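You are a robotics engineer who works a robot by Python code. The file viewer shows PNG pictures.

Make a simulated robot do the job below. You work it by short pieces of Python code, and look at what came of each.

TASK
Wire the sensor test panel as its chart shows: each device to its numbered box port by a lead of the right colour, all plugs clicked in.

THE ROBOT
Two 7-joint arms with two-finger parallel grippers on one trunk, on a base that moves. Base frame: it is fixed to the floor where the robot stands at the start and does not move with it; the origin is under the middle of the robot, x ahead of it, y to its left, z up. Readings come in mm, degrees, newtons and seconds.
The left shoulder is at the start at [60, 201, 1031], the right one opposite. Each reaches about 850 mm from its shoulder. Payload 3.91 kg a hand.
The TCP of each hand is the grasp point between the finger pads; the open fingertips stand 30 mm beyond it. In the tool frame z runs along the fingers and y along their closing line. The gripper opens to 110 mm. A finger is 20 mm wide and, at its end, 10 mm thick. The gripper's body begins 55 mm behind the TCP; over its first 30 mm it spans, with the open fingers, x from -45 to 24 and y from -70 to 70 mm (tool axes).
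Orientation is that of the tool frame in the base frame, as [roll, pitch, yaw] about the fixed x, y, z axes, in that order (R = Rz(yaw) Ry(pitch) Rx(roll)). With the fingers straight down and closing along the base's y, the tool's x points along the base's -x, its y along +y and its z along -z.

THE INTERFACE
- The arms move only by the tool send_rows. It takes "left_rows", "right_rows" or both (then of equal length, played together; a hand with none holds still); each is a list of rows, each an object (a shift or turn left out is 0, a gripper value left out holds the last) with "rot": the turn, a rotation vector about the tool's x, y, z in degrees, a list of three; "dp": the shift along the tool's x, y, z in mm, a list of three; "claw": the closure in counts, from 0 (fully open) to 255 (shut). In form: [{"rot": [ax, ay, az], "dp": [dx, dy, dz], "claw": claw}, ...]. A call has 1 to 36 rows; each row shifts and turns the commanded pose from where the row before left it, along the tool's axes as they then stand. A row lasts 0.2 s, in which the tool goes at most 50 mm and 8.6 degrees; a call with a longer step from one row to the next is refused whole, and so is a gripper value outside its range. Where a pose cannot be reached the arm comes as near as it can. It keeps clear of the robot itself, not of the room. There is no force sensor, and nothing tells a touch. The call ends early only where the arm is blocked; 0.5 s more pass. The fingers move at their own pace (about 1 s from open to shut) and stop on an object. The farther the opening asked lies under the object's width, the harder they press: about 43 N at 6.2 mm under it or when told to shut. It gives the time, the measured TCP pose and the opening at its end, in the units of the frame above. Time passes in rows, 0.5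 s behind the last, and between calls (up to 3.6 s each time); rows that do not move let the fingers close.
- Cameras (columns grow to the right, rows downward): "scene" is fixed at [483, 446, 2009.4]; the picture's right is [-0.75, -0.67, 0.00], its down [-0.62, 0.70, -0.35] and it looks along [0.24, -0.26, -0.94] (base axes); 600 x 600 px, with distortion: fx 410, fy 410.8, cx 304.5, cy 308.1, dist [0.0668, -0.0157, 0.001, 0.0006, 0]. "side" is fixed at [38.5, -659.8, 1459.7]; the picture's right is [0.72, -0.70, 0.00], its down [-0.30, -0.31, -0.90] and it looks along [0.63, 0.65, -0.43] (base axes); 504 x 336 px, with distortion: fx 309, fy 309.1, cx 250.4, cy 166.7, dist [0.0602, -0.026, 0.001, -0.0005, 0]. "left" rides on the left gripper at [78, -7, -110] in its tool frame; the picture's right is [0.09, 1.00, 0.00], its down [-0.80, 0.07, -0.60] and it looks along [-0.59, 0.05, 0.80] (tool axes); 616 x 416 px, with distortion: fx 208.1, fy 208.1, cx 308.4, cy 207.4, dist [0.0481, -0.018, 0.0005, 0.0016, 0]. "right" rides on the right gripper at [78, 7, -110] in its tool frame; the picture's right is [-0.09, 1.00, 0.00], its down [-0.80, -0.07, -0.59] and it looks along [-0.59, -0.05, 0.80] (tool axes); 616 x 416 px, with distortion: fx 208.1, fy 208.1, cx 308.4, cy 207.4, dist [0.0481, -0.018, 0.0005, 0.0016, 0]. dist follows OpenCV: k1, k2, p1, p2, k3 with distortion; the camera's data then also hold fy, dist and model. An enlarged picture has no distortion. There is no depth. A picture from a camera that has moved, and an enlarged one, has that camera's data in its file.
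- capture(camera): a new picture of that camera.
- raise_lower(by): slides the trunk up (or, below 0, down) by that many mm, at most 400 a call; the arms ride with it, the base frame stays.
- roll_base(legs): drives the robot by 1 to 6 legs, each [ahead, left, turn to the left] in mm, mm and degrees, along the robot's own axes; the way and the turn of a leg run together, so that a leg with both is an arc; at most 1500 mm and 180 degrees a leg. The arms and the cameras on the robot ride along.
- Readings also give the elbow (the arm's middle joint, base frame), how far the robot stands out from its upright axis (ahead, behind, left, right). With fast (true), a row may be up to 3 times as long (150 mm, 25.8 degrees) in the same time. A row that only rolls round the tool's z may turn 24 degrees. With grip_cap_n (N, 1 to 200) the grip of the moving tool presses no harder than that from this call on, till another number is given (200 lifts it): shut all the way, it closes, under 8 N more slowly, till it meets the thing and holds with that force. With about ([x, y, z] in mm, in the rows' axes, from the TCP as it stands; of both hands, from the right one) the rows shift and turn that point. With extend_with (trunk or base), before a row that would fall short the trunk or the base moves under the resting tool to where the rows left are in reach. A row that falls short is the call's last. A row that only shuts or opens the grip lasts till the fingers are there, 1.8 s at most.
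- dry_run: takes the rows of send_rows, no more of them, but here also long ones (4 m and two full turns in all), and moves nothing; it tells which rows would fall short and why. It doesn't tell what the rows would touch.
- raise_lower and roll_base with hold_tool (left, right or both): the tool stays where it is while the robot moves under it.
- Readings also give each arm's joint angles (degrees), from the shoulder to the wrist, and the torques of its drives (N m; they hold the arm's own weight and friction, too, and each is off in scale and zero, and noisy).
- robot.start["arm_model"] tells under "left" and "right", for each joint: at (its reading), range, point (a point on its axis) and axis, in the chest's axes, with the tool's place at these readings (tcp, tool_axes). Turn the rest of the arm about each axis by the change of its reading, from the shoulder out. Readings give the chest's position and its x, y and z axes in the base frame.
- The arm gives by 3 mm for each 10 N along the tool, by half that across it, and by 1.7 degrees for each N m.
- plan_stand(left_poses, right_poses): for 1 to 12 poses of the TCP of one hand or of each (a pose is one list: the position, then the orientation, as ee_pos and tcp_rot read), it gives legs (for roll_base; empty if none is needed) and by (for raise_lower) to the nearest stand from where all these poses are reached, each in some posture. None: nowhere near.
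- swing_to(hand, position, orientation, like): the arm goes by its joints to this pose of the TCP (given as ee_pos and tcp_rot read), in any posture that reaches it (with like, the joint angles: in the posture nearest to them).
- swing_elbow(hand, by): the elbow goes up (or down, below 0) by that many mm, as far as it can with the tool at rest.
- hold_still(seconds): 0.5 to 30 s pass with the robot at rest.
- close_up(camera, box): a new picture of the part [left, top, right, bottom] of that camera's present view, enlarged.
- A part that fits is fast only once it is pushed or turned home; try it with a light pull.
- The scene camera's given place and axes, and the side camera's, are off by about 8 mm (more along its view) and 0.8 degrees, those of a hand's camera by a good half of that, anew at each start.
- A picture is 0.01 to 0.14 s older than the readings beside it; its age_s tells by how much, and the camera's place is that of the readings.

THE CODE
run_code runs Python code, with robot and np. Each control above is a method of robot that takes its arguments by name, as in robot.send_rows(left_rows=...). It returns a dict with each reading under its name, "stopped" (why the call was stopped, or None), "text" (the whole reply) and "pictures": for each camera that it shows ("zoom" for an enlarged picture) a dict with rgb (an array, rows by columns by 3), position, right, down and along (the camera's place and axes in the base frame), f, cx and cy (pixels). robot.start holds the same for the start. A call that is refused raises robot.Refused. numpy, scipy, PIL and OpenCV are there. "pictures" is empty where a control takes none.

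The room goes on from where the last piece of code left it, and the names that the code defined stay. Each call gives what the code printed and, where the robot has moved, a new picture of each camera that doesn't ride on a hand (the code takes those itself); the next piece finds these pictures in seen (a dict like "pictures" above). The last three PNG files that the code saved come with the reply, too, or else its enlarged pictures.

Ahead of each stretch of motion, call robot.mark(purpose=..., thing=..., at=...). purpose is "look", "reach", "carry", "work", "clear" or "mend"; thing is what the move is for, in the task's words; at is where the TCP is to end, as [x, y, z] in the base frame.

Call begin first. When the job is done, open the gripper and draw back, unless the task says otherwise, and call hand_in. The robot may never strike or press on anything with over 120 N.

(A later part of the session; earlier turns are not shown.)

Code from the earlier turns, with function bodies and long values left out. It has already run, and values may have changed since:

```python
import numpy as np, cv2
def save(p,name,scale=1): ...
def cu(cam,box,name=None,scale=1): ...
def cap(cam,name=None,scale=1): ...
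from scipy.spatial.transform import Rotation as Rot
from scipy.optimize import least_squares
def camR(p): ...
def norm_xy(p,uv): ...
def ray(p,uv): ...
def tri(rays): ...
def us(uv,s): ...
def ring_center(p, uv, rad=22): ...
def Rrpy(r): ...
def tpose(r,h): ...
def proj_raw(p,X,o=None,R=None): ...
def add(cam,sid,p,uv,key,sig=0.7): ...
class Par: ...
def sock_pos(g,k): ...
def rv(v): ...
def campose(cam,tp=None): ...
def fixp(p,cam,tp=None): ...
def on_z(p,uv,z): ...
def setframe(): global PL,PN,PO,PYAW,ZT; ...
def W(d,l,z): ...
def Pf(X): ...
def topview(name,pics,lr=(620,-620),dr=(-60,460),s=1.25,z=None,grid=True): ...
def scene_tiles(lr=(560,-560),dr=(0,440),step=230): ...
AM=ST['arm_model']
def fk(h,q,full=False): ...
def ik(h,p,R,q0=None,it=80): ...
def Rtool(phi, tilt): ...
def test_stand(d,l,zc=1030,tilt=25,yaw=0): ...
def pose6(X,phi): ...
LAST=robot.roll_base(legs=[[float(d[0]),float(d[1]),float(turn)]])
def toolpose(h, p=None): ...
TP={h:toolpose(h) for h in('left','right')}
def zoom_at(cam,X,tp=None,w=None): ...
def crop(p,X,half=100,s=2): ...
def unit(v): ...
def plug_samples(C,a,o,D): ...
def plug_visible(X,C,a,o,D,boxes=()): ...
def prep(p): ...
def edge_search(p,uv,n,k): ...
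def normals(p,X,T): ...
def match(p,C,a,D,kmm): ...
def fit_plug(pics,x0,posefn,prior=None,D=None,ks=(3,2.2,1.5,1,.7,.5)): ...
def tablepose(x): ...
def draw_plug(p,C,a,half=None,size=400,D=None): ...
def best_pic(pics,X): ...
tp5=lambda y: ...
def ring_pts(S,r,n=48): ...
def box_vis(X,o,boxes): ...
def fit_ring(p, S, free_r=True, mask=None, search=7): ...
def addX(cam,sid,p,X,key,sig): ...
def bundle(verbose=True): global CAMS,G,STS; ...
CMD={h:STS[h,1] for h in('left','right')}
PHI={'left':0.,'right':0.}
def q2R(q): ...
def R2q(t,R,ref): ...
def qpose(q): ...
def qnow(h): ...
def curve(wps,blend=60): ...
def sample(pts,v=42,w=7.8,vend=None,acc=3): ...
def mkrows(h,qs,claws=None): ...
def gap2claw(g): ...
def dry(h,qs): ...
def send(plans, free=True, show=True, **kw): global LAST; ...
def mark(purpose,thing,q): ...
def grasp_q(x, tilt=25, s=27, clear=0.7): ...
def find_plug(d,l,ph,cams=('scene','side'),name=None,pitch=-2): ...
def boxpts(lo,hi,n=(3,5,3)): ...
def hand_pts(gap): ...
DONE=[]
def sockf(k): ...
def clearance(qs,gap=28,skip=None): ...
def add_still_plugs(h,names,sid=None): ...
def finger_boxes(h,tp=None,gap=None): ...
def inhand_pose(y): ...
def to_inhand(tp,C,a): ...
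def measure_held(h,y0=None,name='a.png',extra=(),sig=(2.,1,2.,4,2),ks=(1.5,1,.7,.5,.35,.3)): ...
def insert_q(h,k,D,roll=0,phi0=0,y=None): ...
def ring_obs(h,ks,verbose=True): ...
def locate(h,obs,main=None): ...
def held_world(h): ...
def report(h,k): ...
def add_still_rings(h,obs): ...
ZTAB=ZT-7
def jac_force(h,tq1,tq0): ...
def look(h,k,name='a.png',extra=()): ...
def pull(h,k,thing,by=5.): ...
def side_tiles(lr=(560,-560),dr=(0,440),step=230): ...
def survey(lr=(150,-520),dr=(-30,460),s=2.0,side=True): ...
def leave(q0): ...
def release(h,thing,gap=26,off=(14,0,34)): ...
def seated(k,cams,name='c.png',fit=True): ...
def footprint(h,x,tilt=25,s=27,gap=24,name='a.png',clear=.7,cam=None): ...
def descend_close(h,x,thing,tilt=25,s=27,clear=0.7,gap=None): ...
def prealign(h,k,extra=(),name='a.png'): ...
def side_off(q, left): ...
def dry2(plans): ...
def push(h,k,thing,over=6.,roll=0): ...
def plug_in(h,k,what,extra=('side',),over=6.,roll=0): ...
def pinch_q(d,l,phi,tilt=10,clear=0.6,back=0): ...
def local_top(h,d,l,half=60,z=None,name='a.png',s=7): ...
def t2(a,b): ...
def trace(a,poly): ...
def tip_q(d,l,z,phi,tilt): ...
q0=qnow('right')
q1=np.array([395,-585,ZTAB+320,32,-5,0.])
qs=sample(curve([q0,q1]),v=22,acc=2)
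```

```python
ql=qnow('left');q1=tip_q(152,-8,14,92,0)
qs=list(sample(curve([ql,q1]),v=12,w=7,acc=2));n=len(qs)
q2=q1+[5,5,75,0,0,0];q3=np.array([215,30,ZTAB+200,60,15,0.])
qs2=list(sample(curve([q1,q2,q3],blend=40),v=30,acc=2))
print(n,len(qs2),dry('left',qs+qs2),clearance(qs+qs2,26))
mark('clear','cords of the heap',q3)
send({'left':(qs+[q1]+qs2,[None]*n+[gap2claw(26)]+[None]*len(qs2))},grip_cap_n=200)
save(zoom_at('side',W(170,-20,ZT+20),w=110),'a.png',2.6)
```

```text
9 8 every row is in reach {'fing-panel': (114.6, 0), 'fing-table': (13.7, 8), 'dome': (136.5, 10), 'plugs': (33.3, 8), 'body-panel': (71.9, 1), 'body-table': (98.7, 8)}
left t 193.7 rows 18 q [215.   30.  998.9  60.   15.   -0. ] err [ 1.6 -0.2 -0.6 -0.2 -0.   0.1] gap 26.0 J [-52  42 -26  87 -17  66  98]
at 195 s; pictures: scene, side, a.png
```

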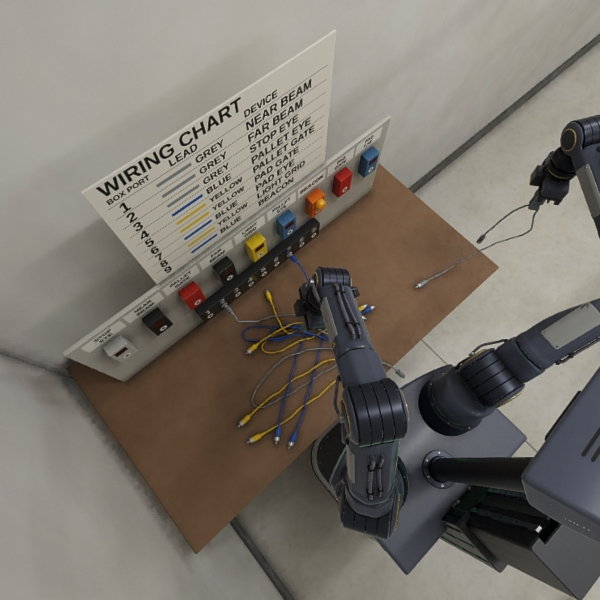

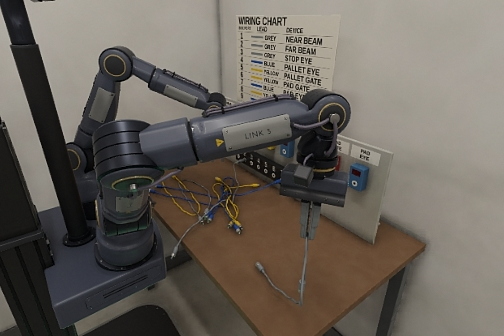

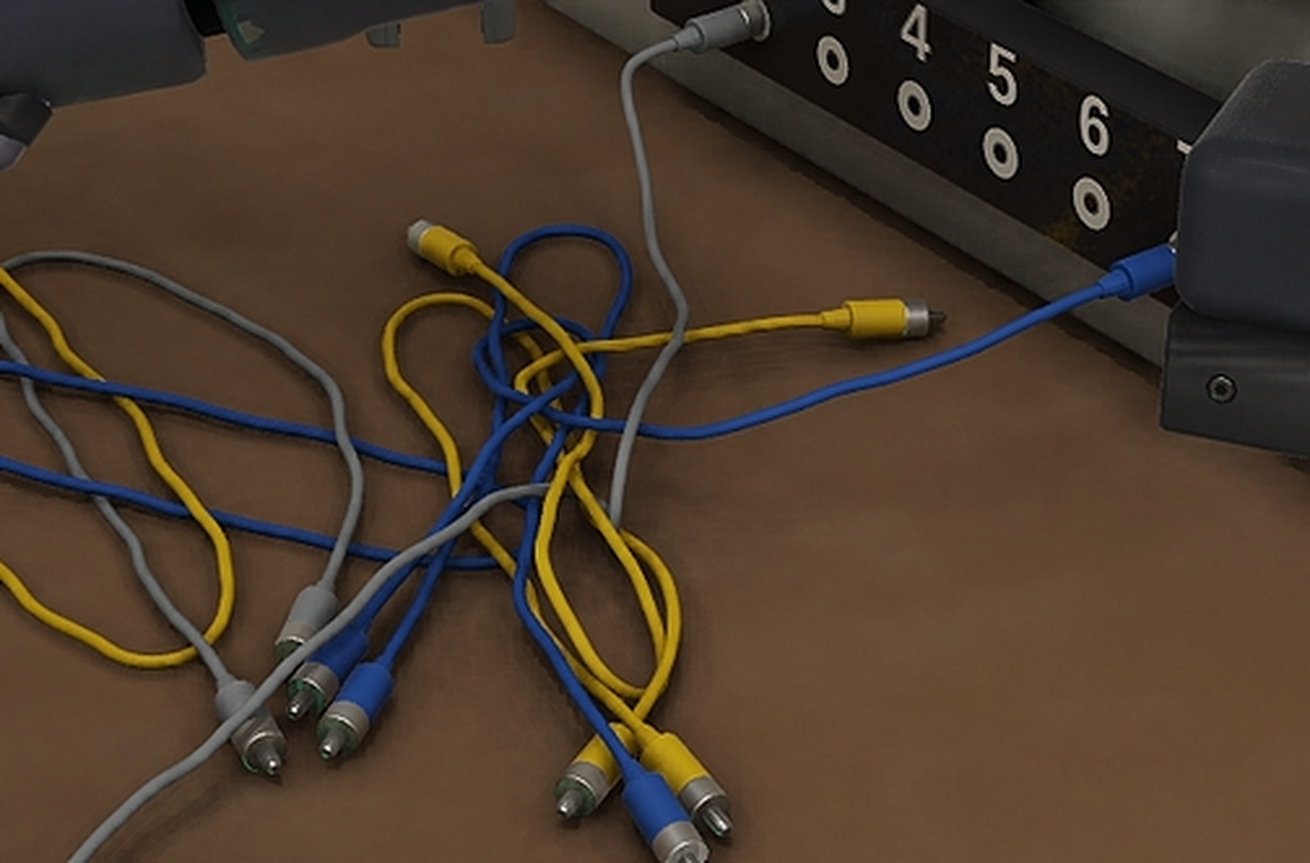

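```python
DONE.remove('6')
q0=qnow('right');qa=tip_q(158,-212,215,38,-10);qb=tip_q(165,-216,172,38,-10);qc=tip_q(225,-258,115,38,0);qd=tip_q(268,-288,22,38,5)
qs=sample(curve([q0,tip_q(260,-370,275,36,-8),qa],blend=120),v=26,acc=5,vend=6)
print(len(qs),dry2({'right':list(qs)+[qb,qc,qd]}),clearance(list(qs)+[qb,qc,qd],4))
mark('carry','second grey lead, its hanging plug to the table',qd)
send({'right':(qs,None)})
save(zoom_at('side',W(150,-200,ZT+70),w=130),'a.png',2.6)
cap('right','b.png',2)
```

```text
23 right hand would fall short: row 15, 16, 17, 18, 19, 20, 21, 22, 23, 24, 25 (row 15: joint 1, 6 at its end (1 is at the shoulder); short by 10.0 mm and 0.0 degrees; another posture of the arm reaches the last pose; with extend_with the robot looks for a place from which the rows are in reach) {'fing-panel': (125.4, 22), 'fing-table': (20.8, 25), 'dome': (73.8, 23), 'plugs': (169.5, 23), 'body-panel': (71.4, 22), 'body-table': (104.2, 25)}
right t 202.2 rows 23 q [ 153.9 -208.8 1043.1   38.   -10.     0. ] err [  75.7 -116.8   40.7   -1.2    1.9    0.1] gap 3.7 J [-129  -44  -91   79  -64  115  -10]
at 204 s; pictures: scene, side, a.png, b.png
```

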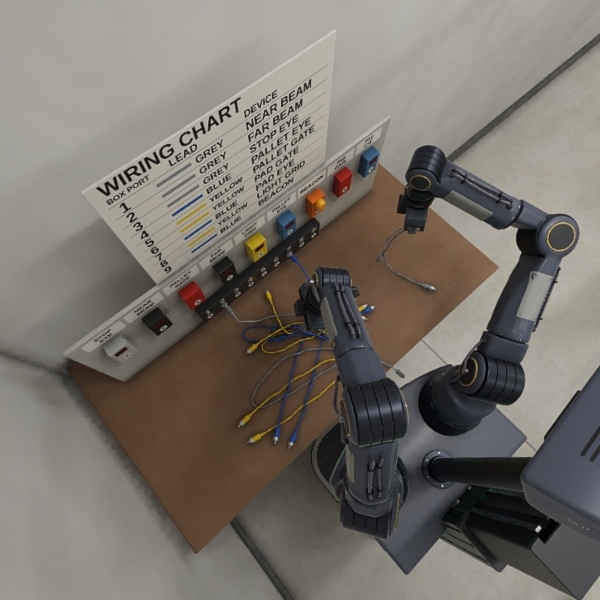

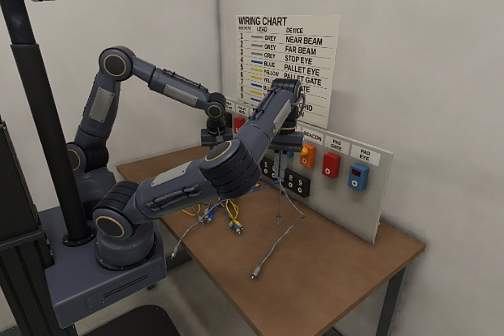

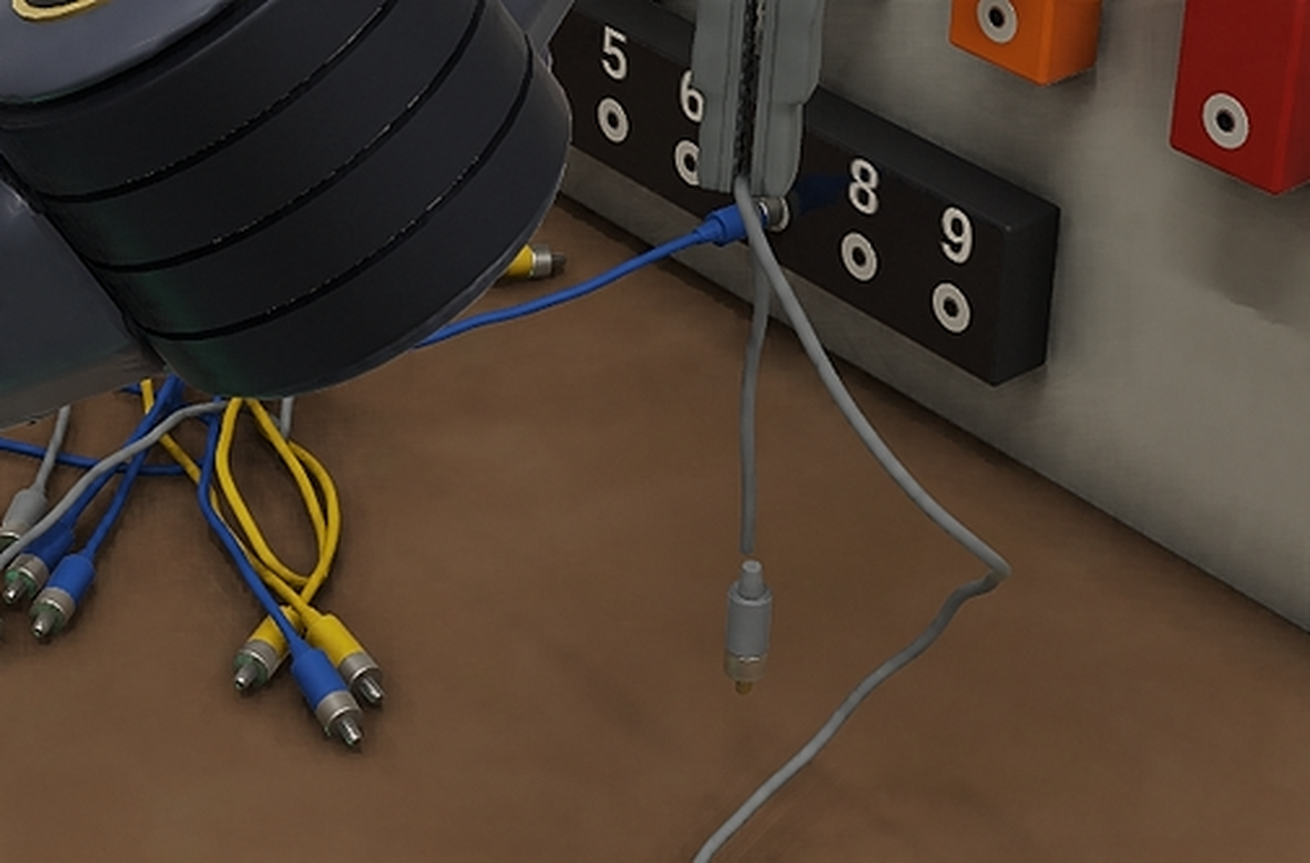

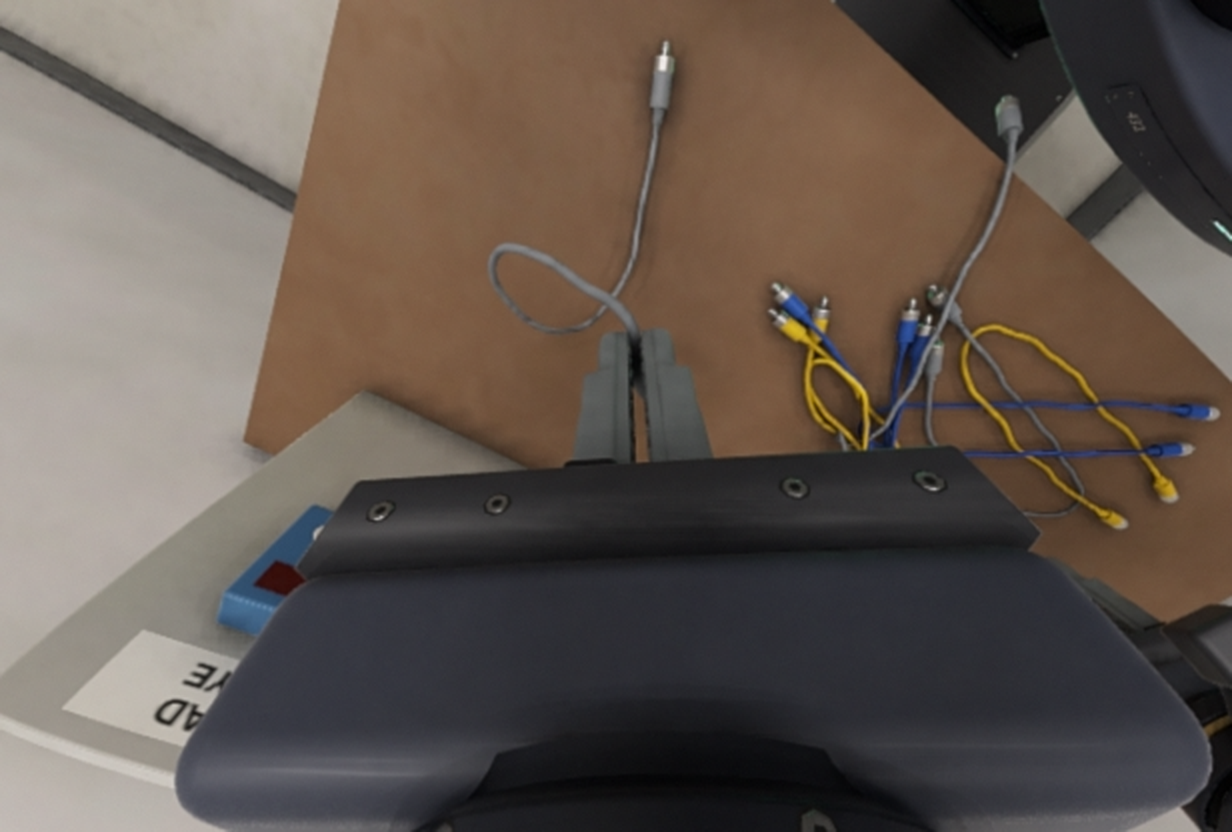

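```python
print(LAST['text'][:600])
CMD['right']=TP['right']=toolpose('right');print(qnow('right'))
def chest(): return np.array(LAST['chest position']),np.array(LAST['chest axes']).T
def fkw(h,q):
    o,Rb=chest();t,R,pts,axs=fk(h,q,True);return o+Rb@t,Rb@R,o+pts@Rb.T
def ikw(h,q6,seed,it=80):
    o,Rb=chest();t,R=qpose(q6);return ik(h,(t-o)@Rb,Rb.T@R,seed,it)
J0=np.array(LAST['right_joint angles']);print(Pf(fkw('right',J0)[2][3]),Pf(LAST['right_elbow']))
for name,q6 in(('here',qnow('right')),('qa',qa),('qd',qd)):
    J,e,m=ikw('right',q6,[0,25,10,85,0,80,-20]);print(name,np.round(J),round(e,1),round(m),Pf(fkw('right',J)[2][3]))
    if name!='qd':
        for f in np.linspace(0,1,7):
            t,R,p=fkw('right',J0+(J-J0)*f);print('   ',np.round(R2q(t,R,38)),np.round(Pf(p[3])))
```

```text
t: 202.2
left_ee_pos: [695.8, 189.2, 998.6]
left_tcp_rot: [180.0, 15.0, -126.8]
left_finger_gap: 26.0
left_joint angles: [-52.6, 41.6, -25.7, 87.2, -16.7, 66.1, 98.0]
left_joint torques: [-4.47, -13.7, -0.64, -4.1, -0.36, 0.08, -0.03]
left_elbow: [439.4, 322.3, 1332.0]
right_ee_pos: [640.6, -162.0, 1083.8]
right_tcp_rot: [179.8, -8.2, -149.9]
right_finger_gap: 3.7
right_joint angles: [-129.1, -44.0, -90.9, 79.2, -63.7, 115.0, -9.9]
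right_joint torques: [-6.38, 21.18, 6.7, -2.64, 0.06, 0.05, -0.06]
right_elbow: [381.6, -249.9, 1195.3]
right hand out of reach, approached as far as the arm can: r
[ 229.7  -325.65 1083.94   36.78   -8.12    0.13]
[ 472.53 -445.45 1196.72] [ 477.66 -442.93 1195.3 ]
here [ -2.  18.  -7.  79. -23.  88. -38.] 0.0 27 [ 514.58 -298.1  1333.53]
    [ 231. -326. 1085.   37.   -8.    0.] [ 473. -445. 1197.]
    [ 276. -382. 1151.   30.    2.   -3.] [ 563. -455. 1234.]
    [ 314. -394. 1209.   27.    7.   -9.] [ 628. -423. 1277.]
    [ 323. -374. 1240.   28.    6.  -15.] [ 652. -368. 1317.]
    [ 299. -344. 1230.   30.    1.  -17.] [ 631. -317. 1345.]
    [ 260. -326. 1174.   34.   -5.  -11.] [ 578. -289. 1352.]
    [ 230. -326. 1084.   37.   -8.    0.] [ 515. -298. 1334.]
qa [-11.  36.  -4.  68. -22.  89. -26.] 0.0 26 [ 426.47 -248.74 1301.42]
    [ 231. -326. 1085.   37.   -8.    0.] [ 473. -445. 1197.]
    [ 273. -372. 1176.   28.    3.   -6.] [ 563. -444. 1248.]
    [ 304. -363. 1251.   25.    9.  -14.] [ 621. -397. 1299.]
    [ 297. -314. 1284.   27.    8.  -21.] [ 629. -328. 1340.]
    [ 251. -258. 1257.   31.    2.  -23.] [ 586. -266. 1359.]
    [ 192. -222. 1169.   35.   -6.  -15.] [ 509. -236. 1347.]
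    [ 154. -209. 1043.   38.  -10.   -0.] [ 426. -249. 1301.]
qd [ 10.  27.  -7. 114. -23.  33. -36.] 0.0 38 [ 469.82 -319.68 1304.65]
at 208 s; pictures: none, as the robot has not moved
```

```python
_send=send
def send(plans,free=True,show=True,check=True,**kw):
    global LAST
    if check:
        t=dry2({h:v[0] for h,v in plans.items()})
        if 'every row is in reach' not in t: raise RuntimeError('not sent: '+t)
    ok=_send(plans,free,show,**kw)
    if 'out of reach' in LAST['text'] or 'short' in LAST['text']:
        print(LAST['text'][-400:])
        for h in plans: CMD[h]=TP[h]=toolpose(h)
        raise RuntimeError('fell short')
    return ok
def swing(h,q6,seed):
    global LAST
    J,e,m=ikw(h,q6,seed);t,R=qpose(q6)
    LAST=robot.swing_to(hand=h,position=[float(x) for x in t],orientation=[float(x) for x in Rot.from_matrix(R).as_euler('xyz',degrees=True)],like=[float(x) for x in J])
    PHI[h]=q6[3];CMD[h]=TP[h]=toolpose(h);print(LAST['stopped'],LAST['t'],np.round(qnow(h),1),np.round(LAST[h+'_joint angles']))
qa=tip_q(172,-222,235,38,-10)
mark('mend','second grey lead, its hanging plug to the table',qa)
swing('right',qa,[-11,36,-4,68,-22,89,-26])
save(zoom_at('side',W(170,-250,ZT+70),w=150),'a.png',2.6)
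cap('right','b.png',2)
```

```text
Traceback (most recent call last):
  File "code67", line 21, in <module>
    swing('right',qa,[-11,36,-4,68,-22,89,-26])
    ~~~~~^^^^^^^^^^^^^^^^^^^^^^^^^^^^^^^^^^^^^^
  File "code67", line 17, in swing
    LAST=robot.swing_to(hand=h,position=[float(x) for x in t],orientation=[float(x) for x in Rot.from_matrix(R).as_euler('xyz',degrees=True)],like=[float(x) for x in J])
Refused: it found no way there; nothing moved
at 209 s; pictures: scene, side
```

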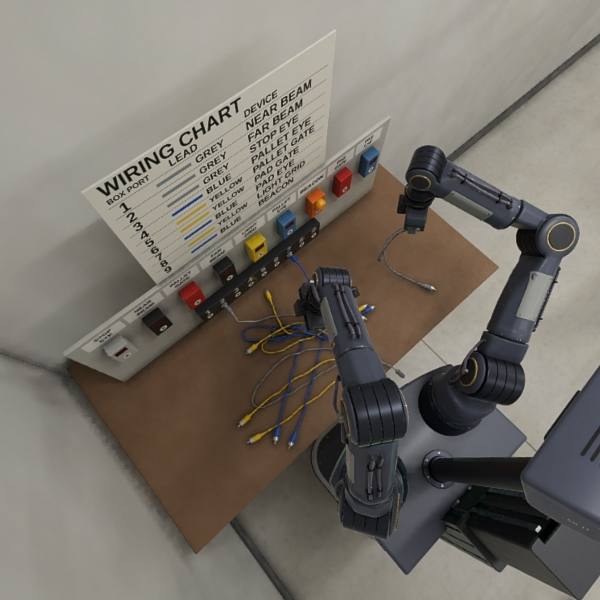

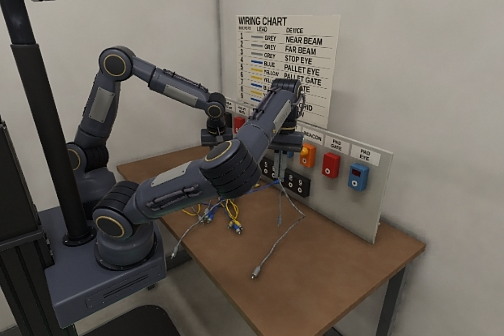

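```python
def ik_fix(h,q6,seed,j,val):
    o,Rb=chest();t,R=qpose(q6);p=(t-o)@Rb;Rr=Rb.T@R;lo,hi=np.array(AM[h]['range']).T
    def res(x):
        tt,RR_=fk(h,x);return np.r_[tt-p,300*Rot.from_matrix(RR_@Rr.T).as_rotvec(),(x[j]-val)*3]
    s=least_squares(res,np.clip(seed,lo+1,hi-1),bounds=(lo,hi),max_nfev=40);return s.x,np.linalg.norm(s.fun)
t0=TP['right'][0];out=[]
for tq in[(172,-222,235),(200,-240,260),(230,-240,280),(260,-260,300),(230,-300,280)]:
    q6=tip_q(*tq,38,-10);t1=qpose(q6)[0]
    for j1 in(-70,-50,-30,-10):
        J,e=ik_fix('right',q6,[j1,35,j1+10,70,-15,90,-25],0,j1)
        if e>2 or J[1]<0: continue
        dev=0
        for f in np.linspace(0,1,11):
            t=fkw('right',J0+(J-J0)*f)[0];u=np.clip((t-t0)@(t1-t0)/((t1-t0)@(t1-t0)),0,1);dev=max(dev,np.linalg.norm(t-t0-u*(t1-t0)))
        print(tq,np.round(J),round(dev))
q0=qnow('right')
for mid in[(330,-230,250),(360,-200,250),(380,-170,250),(400,-150,250)]:
    qs=sample(curve([q0,tip_q(*mid,30,5),qa],blend=60),v=34);print(mid,len(qs),dry('right',qs)[:140])
```

```text
(172, -222, 235) [-30.  37. -37.  69.  -5.  87. -39.] 184
(172, -222, 235) [-10.  32.  -2.  69. -23.  91. -26.] 211
(200, -240, 260) [-30.  30. -35.  73. -10.  89. -38.] 177
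(200, -240, 260) [-10.  26.  -3.  73. -24.  93. -28.] 204
(230, -240, 280) [-50.  33. -65.  77.   3.  90. -49.] 150
(230, -240, 280) [-30.  23. -29.  77. -15.  92. -34.] 172
(230, -240, 280) [-10.  21.  -0.  77. -24.  94. -26.] 198
(260, -260, 300) [-50.  23. -58.  81.  -8.  92. -43.] 125
(260, -260, 300) [-30.  16. -28.  81. -18.  94. -34.] 148
(260, -260, 300) [-10.  15.  -2.  81. -24.  96. -28.] 171
(230, -300, 280) [-30.  23. -41.  76. -12.  90. -45.] 158
(230, -300, 280) [-10.  20. -11.  76. -23.  93. -37.] 184
(330, -230, 250) 10 right hand would fall short: row 7, 8, 9, 10 (row 7: joint 1 at its end (1 is at the shoulder); short by 33.0 mm and 4.0 degrees; another po
(360, -200, 250) 12 right hand would fall short: row 8, 9, 10, 11, 12 (row 8: joint 1 at its end (1 is at the shoulder); short by 18.0 mm and 2.0 degrees; anoth
(380, -170, 250) 14 right hand would fall short: row 9, 10, 11, 12, 13, 14 (row 9: joint 1 at its end (1 is at the shoulder); short by 7.0 mm and 1.0 degrees; a
(400, -150, 250) 15 right hand would fall short: row 10, 11, 12, 13, 14, 15 (row 10: joint 1 at its end (1 is at the shoulder); short by 18.0 mm and 2.0 degrees
at 213 s; pictures: scene, side
```

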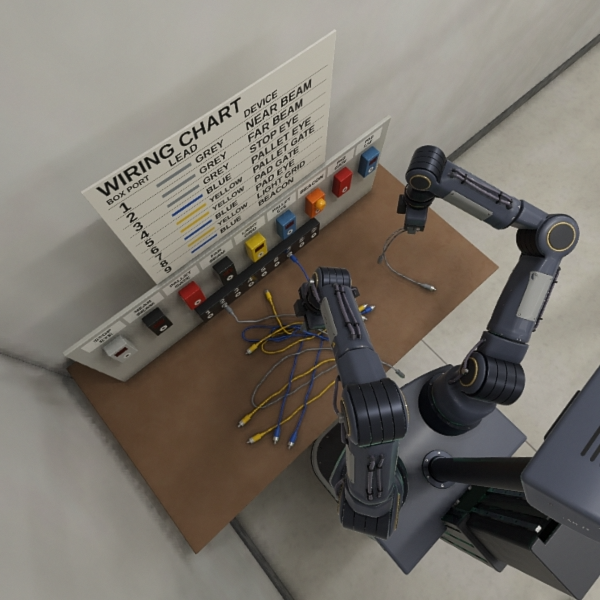

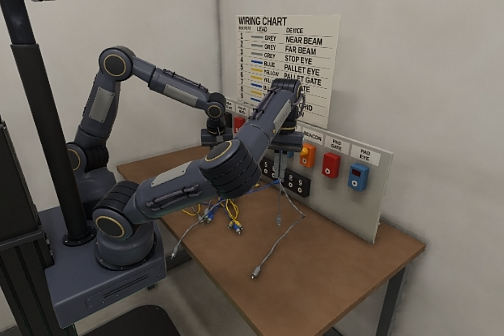

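```python
def swingJ(h,q6,J):
    global LAST
    t,R=qpose(q6)
    LAST=robot.swing_to(hand=h,position=[float(x) for x in t],orientation=[float(x) for x in Rot.from_matrix(R).as_euler('xyz',degrees=True)],like=[float(x) for x in J])
    PHI[h]=q6[3];CMD[h]=TP[h]=toolpose(h);print(LAST['stopped'],LAST['t'],np.round(qnow(h),1),np.round(LAST[h+'_joint angles']))
q6=tip_q(230,-240,280,38,-10)
mark('mend','second grey lead, its hanging plug to the table',q6)
swingJ('right',q6,[-50,33,-65,77,3,90,-49])
save(zoom_at('side',W(220,-280,ZT+90),w=170),'a.png',2.6)
cap('right','b.png',2)
```

```text
Traceback (most recent call last):
  File "code69", line 9, in <module>
    swingJ('right',q6,[-50,33,-65,77,3,90,-49])
    ~~~~~~^^^^^^^^^^^^^^^^^^^^^^^^^^^^^^^^^^^^^
  File "code69", line 5, in swingJ
    LAST=robot.swing_to(hand=h,position=[float(x) for x in t],orientation=[float(x) for x in Rot.from_matrix(R).as_euler('xyz',degrees=True)],like=[float(x) for x in J])
Refused: it found no way there; nothing moved
at 213 s; pictures: scene, side
```

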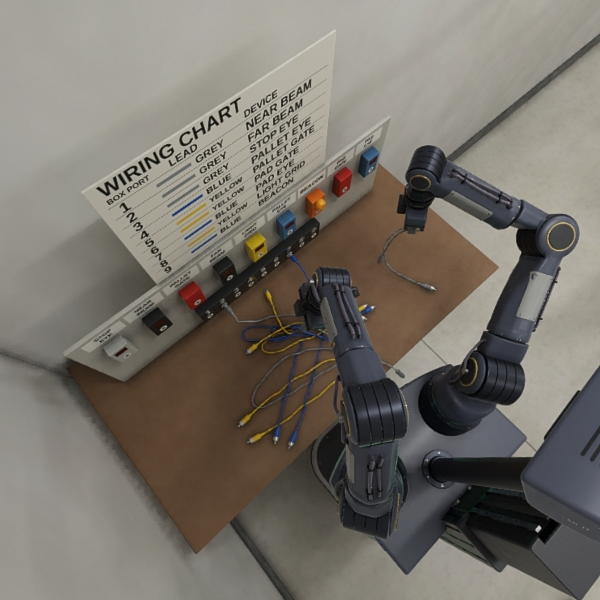

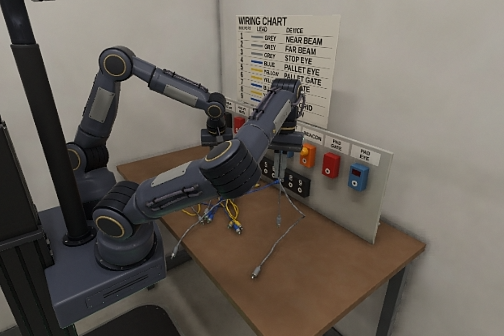

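```python
q0=qnow('right');q1=tip_q(315,-265,265,34,0);qs=sample(curve([q0,q1]),v=28)
mark('mend','second grey lead, its hanging plug to the table',q1)
send({'right':(qs,None)})
J0=np.array(LAST['right_joint angles']);t0=TP['right'][0]
for tq in[(172,-222,235),(230,-240,270),(280,-250,270)]:
    q6=tip_q(*tq,38,-5);t1=qpose(q6)[0]
    for j1 in(-60,-45,-30):
        J,e=ik_fix('right',q6,[j1,35,j1+10,70,-15,90,-25],0,j1)
        if e>2 or J[1]<0: continue
        dev=0
        for f in np.linspace(0,1,11):
            t=fkw('right',J0+(J-J0)*f)[0];u=np.clip((t-t0)@(t1-t0)/((t1-t0)@(t1-t0)),0,1);dev=max(dev,np.linalg.norm(t-t0-u*(t1-t0)))
        print(tq,np.round(J),round(dev))
```

```text
right t 214.3 rows 6 q [ 315.  -265.  1093.6   34.    -0.     0. ] err [ 0.   1.8  0.5 -0.4 -0.5  0. ] gap 3.7 J [-107  -26  -78  101  -43   96   -1]
(172, -222, 235) [-45.  47. -72.  73.  21.  85. -57.] 74
(172, -222, 235) [-30.  33. -37.  73.  -4.  83. -39.] 89
(230, -240, 270) [-45.  25. -53.  82.  -4.  84. -42.] 62
(230, -240, 270) [-30.  20. -30.  82. -13.  86. -34.] 74
(280, -250, 270) [-60.  18. -66.  92.  -7.  82. -41.] 36
(280, -250, 270) [-45.  12. -44.  92. -15.  84. -34.] 47
(280, -250, 270) [-30.  10. -26.  92. -18.  85. -30.] 57
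at 215 s; pictures: scene, side
```

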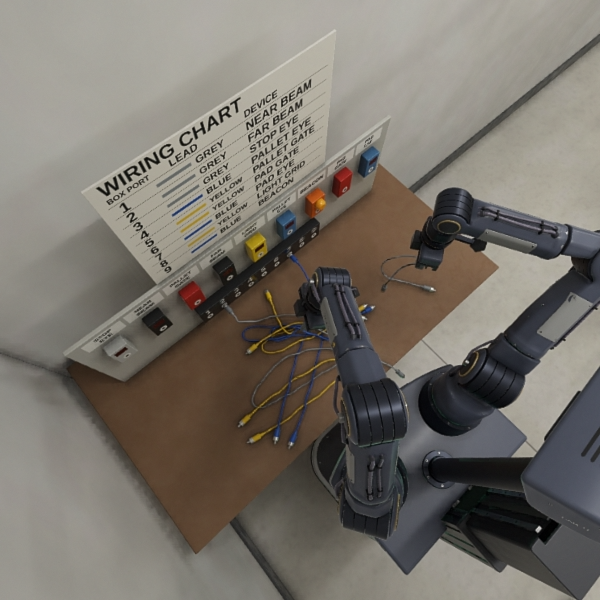

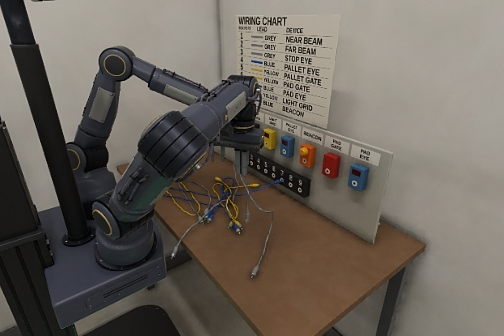

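```python
q6=tip_q(175,-222,235,38,-5)
mark('carry','second grey lead, its hanging plug to the table',q6)
swingJ('right',q6,[-25,32,-27,73,-8,84,-36])
save(zoom_at('side',W(200,-260,ZT+70),w=150),'a.png',2.6)
save(zoom_at('scene',W(200,-260,ZT+70),w=150),'b.png',1.7)
```

```text
None 218.8 [ 172.3 -219.9 1063.2   37.8   -5.     0.3] [-25.  31. -28.  74.  -9.  83. -35.]
at 221 s; pictures: scene, side, a.png, b.png
```

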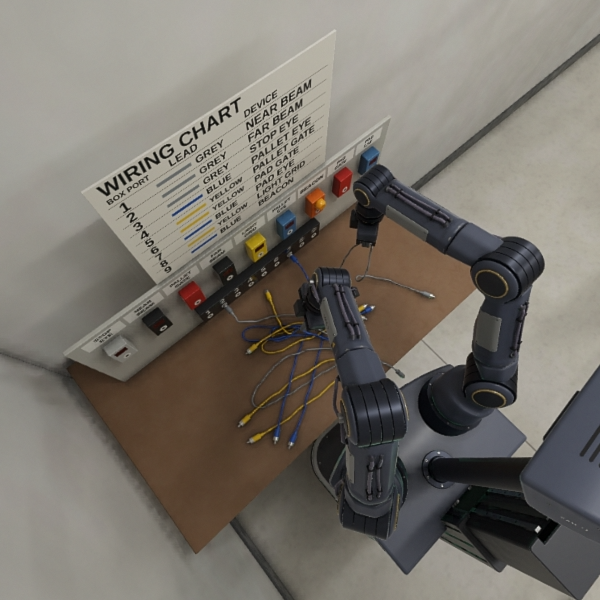

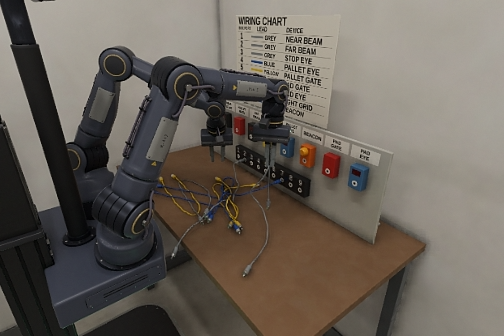

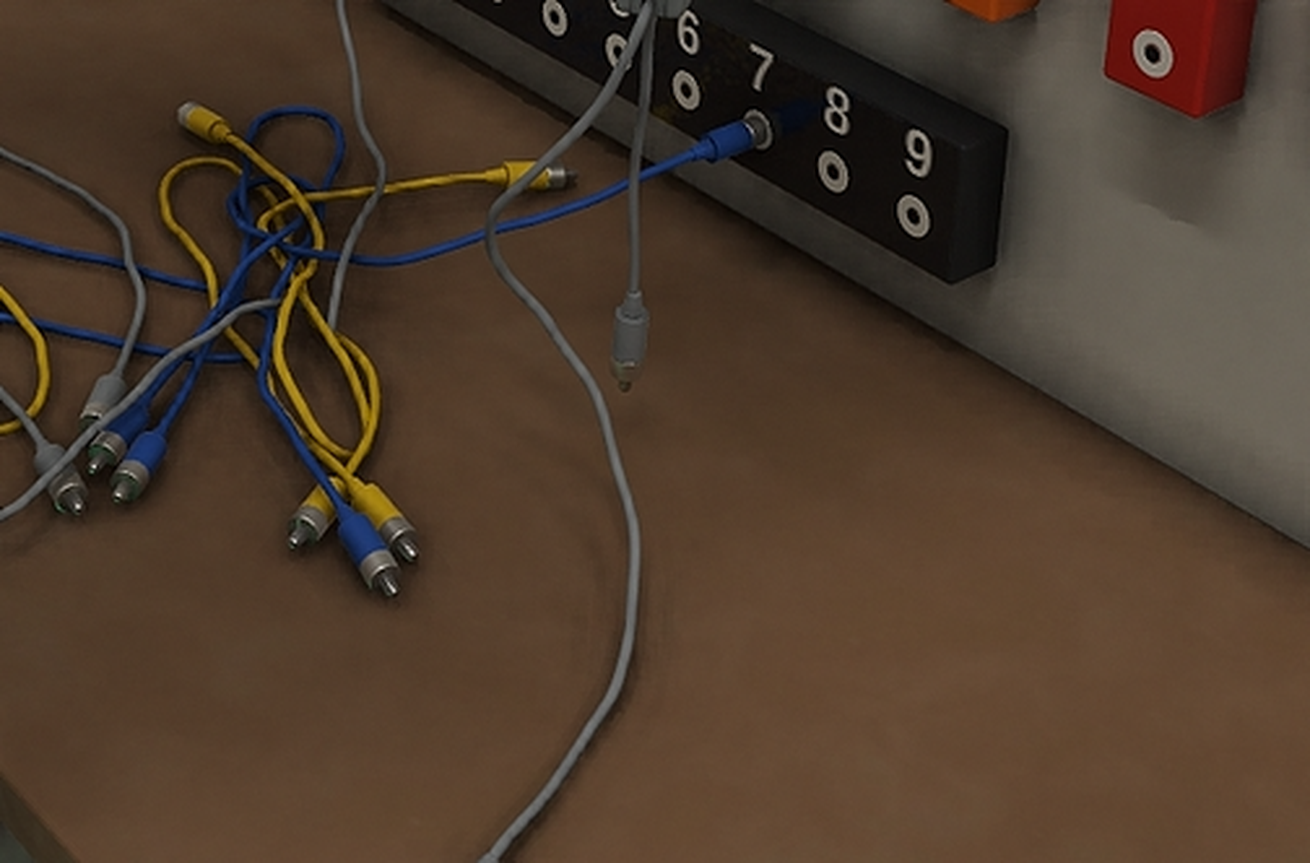

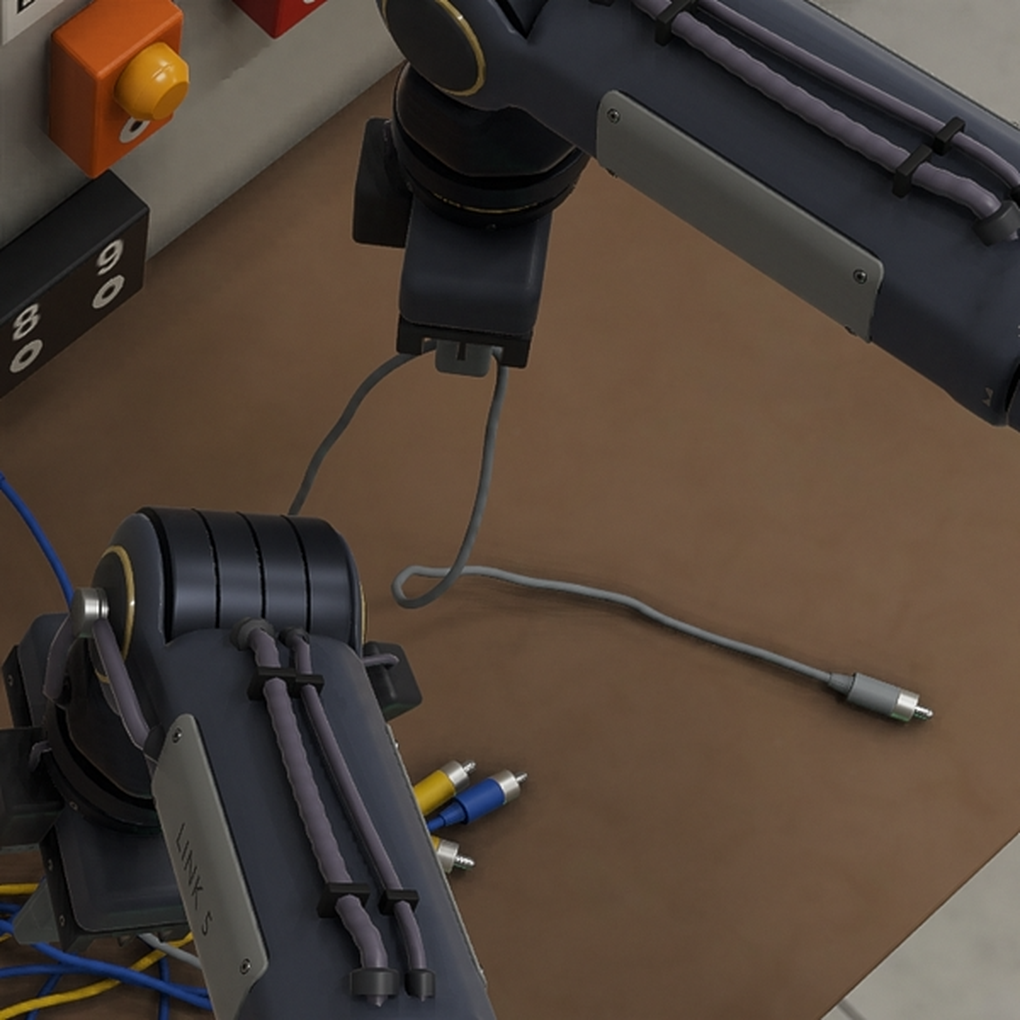

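```python
q0=qnow('right')
qs=sample(curve([q0,tip_q(180,-224,196,37,-5),tip_q(255,-272,150,36,0),tip_q(297,-300,70,35,5),tip_q(306,-306,25,35,8)],blend=[20,60,30]),v=22)
mark('carry','second grey lead, its hanging plug to the table',qs[-1])
send({'right':(qs,None)})
save(zoom_at('side',W(250,-270,ZT+20),w=130),'a.png',2.6)
cap('right','b.png',2)
```

```text
right t 225.3 rows 15 q [ 309.4 -308.4  853.3   35.     8.     0. ] err [-1.8 -1.7 -0.8  0.5  0.  -0.4] gap 3.8 J [  0  23 -26 121  -4  26 -57]
at 225 s; pictures: scene, side, a.png, b.png
```

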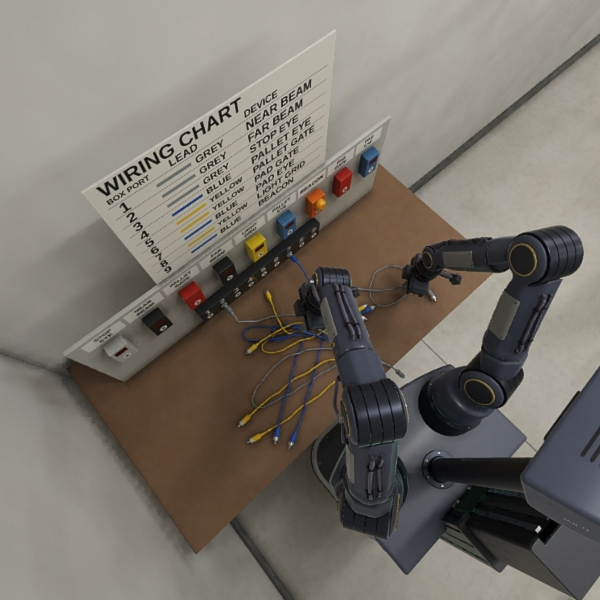

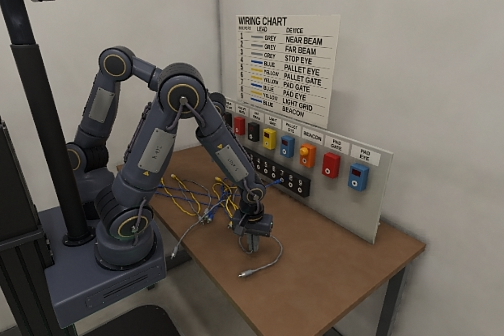

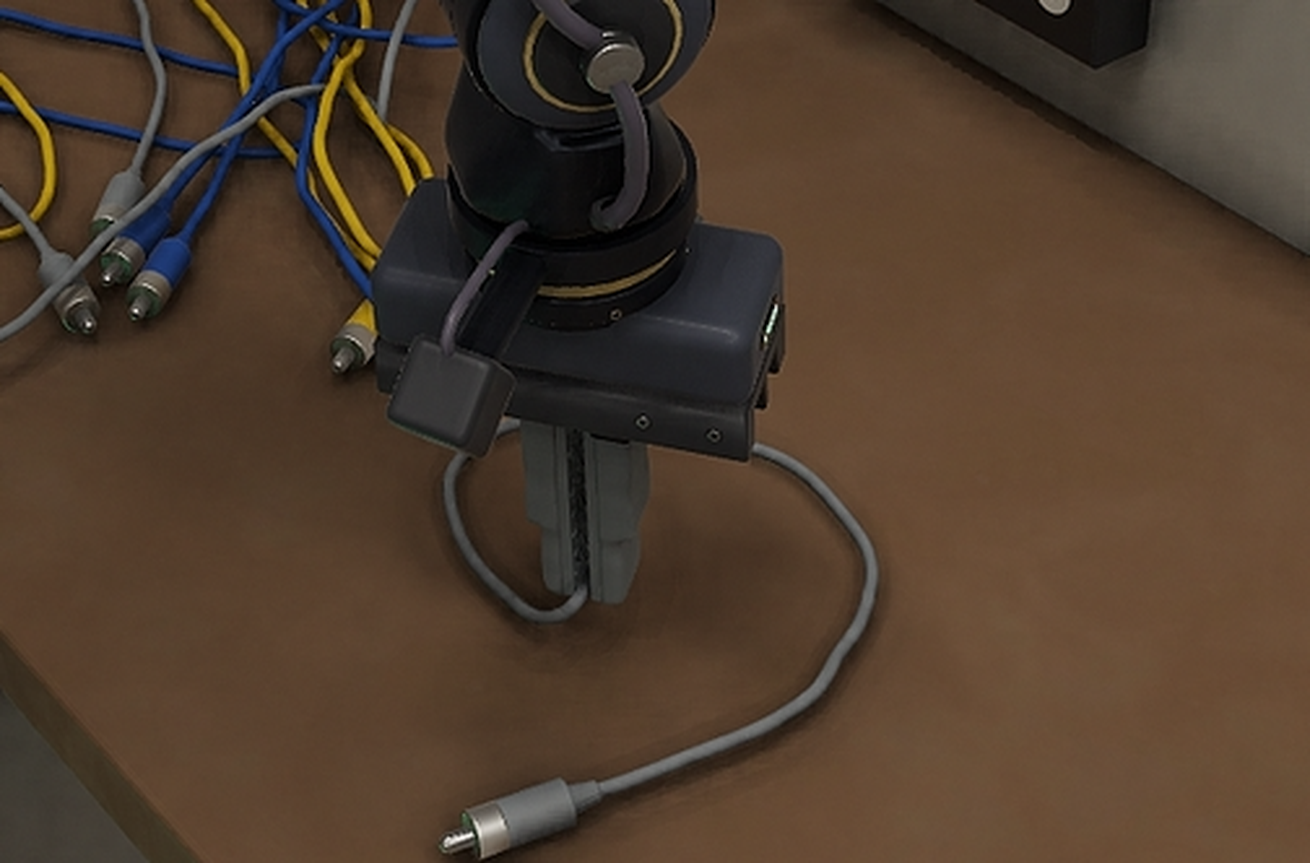

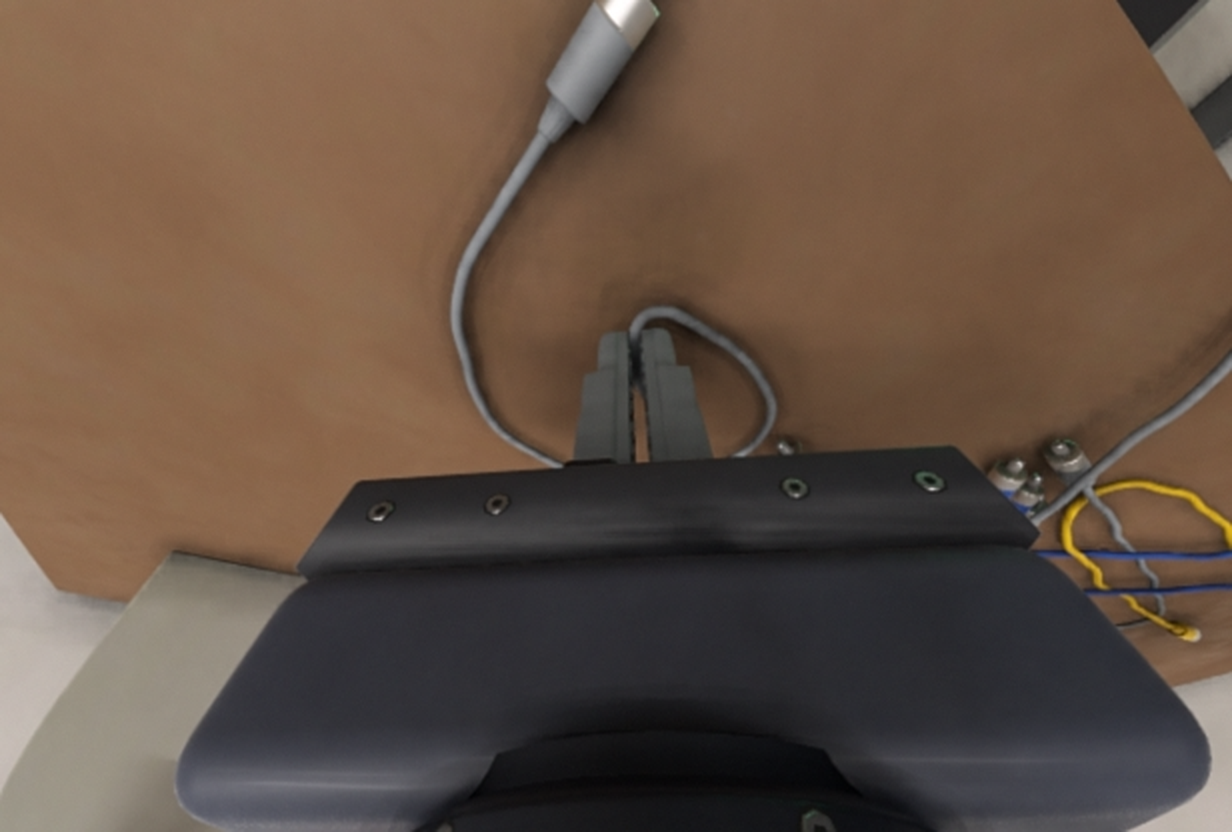

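```python
def from_pix(p,front,rear,s=1):
    A=Pf(on_z(p,us(front,s),ZT+.5));B=Pf(on_z(p,us(rear,s),ZT+.5));c=(A+B)/2
    return c[0],c[1],np.degrees(np.arctan2(A[1]-B[1],B[0]-A[0]))
ps=zoom_at('side',W(250,-270,ZT+20),w=130)
g=from_pix(ps,(478,836),(570,802),2.6);print(g)
xp=find_plug(*g,cams=('side',),name='c.png')
qg=grasp_q(xp);qg[3]=(qg[3]+270)%360-270;qa=qg+[0,0,55,0,0,0];print(qg)
q0=qnow('right');q1=q0+[0,0,50,0,0,0]
for ph in(qa[3],qa[3]+360):
    qq=qa.copy();qq[3]=ph;qs=sample(curve([q0,q1,qq+[-20,0,45,np.sign(q0[3]-ph)*25,0,0],qq],blend=[25,50]),acc=2);print(ph,len(qs),dry('right',qs)[:200])
```

```text
(np.float64(371.87136509914467), np.float64(-362.6838356423715), np.float64(169.35853078481082))
plug [ 372.7 -360.9  805.7  168.5    0.1] {'n': 110, 'med': 0.4710144732731965, 'good': 89}
[ 357.31 -364.04  830.62 -191.46   25.      0.  ]
-191.46061110395215 31 every row is in reach
168.53938889604785 20 every row is in reach
at 225 s; pictures: scene, side, c.png
```

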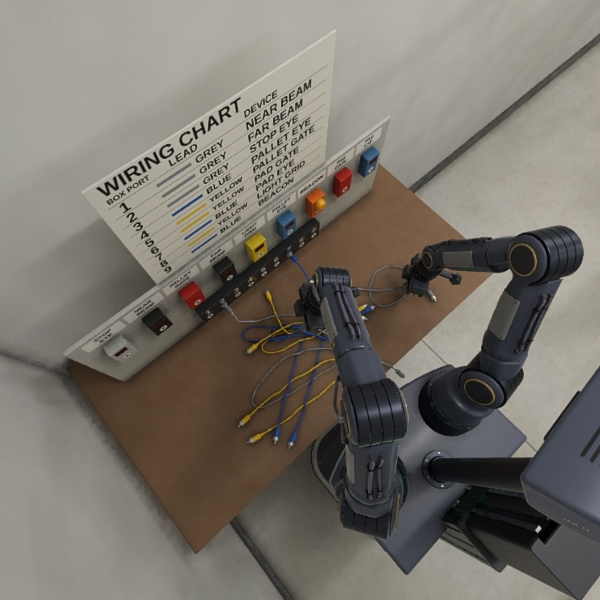

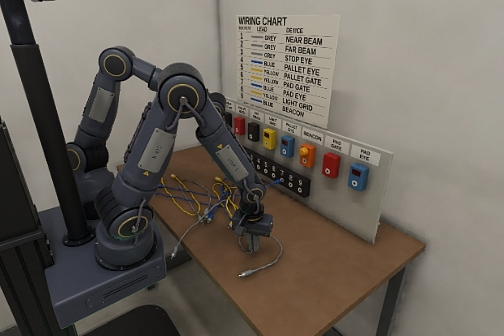

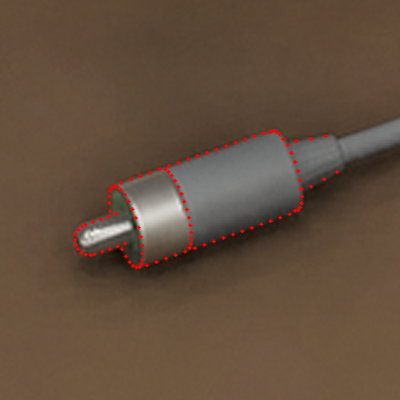

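```python
def track(h,qs,J=None):
    # follow rows with a plain damped least-squares step, to foresee the posture
    o,Rb=chest();J=np.array(LAST[h+'_joint angles'] if J is None else J,float);lo,hi=np.array(AM[h]['range']).T;out=[]
    for q6 in qs:
        t1,R1=qpose(q6);p=(t1-o)@Rb;R=Rb.T@R1
        for k in range(6):
            t,Rt,pts,axs=fk(h,J,True);e=np.r_[p-t,300*Rot.from_matrix(R@Rt.T).as_rotvec()]
            Jm=np.vstack([np.cross(axs,t-pts).T,300*axs.T]);J=np.clip(J+np.degrees(Jm.T@np.linalg.solve(Jm@Jm.T+100*np.eye(6),e))*(.5 if k<2 else 1),lo,hi)
        out.append(J.copy())
    return np.array(out)
for ph in(qa[3],qa[3]+360):
    qq=qa.copy();qq[3]=ph;qs=sample(curve([q0,q1,qq+[-20,0,45,np.sign(q0[3]-ph)*25,0,0],qq],blend=[25,50]),acc=2)
    T=track('right',list(qs)+[qq-[0,0,55,0,0,0]]);print(ph,np.round(T[len(T)//2]),np.round(T[-1]))
```

```text
-191.46061110395215 [-50.  34. -76. 122.  -5.  33.  71.] [-20.  63. -75. 105.  36.  65. 130.]
168.53938889604785 [  18.   17.  -15.  106.    0.   60. -137.] [  30.   33.    3.  105.  -29.   62. -172.]
at 225 s; pictures: none, as the robot has not moved
```

```python
import inspect
print(qnow('left'), qnow('right'))
```

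```text
[215.4   29.96 998.71  59.94  14.99   0.02] [ 308.94 -308.79  853.08   35.12    8.     -0.1 ]
at 225 s; pictures: none, as the robot has not moved
```

```python
p=cap('scene','c.png',2)
survey((450,-500),(-30,480),1.6)
```

```text
at 225 s; pictures: c.png, a.png, b.png
```

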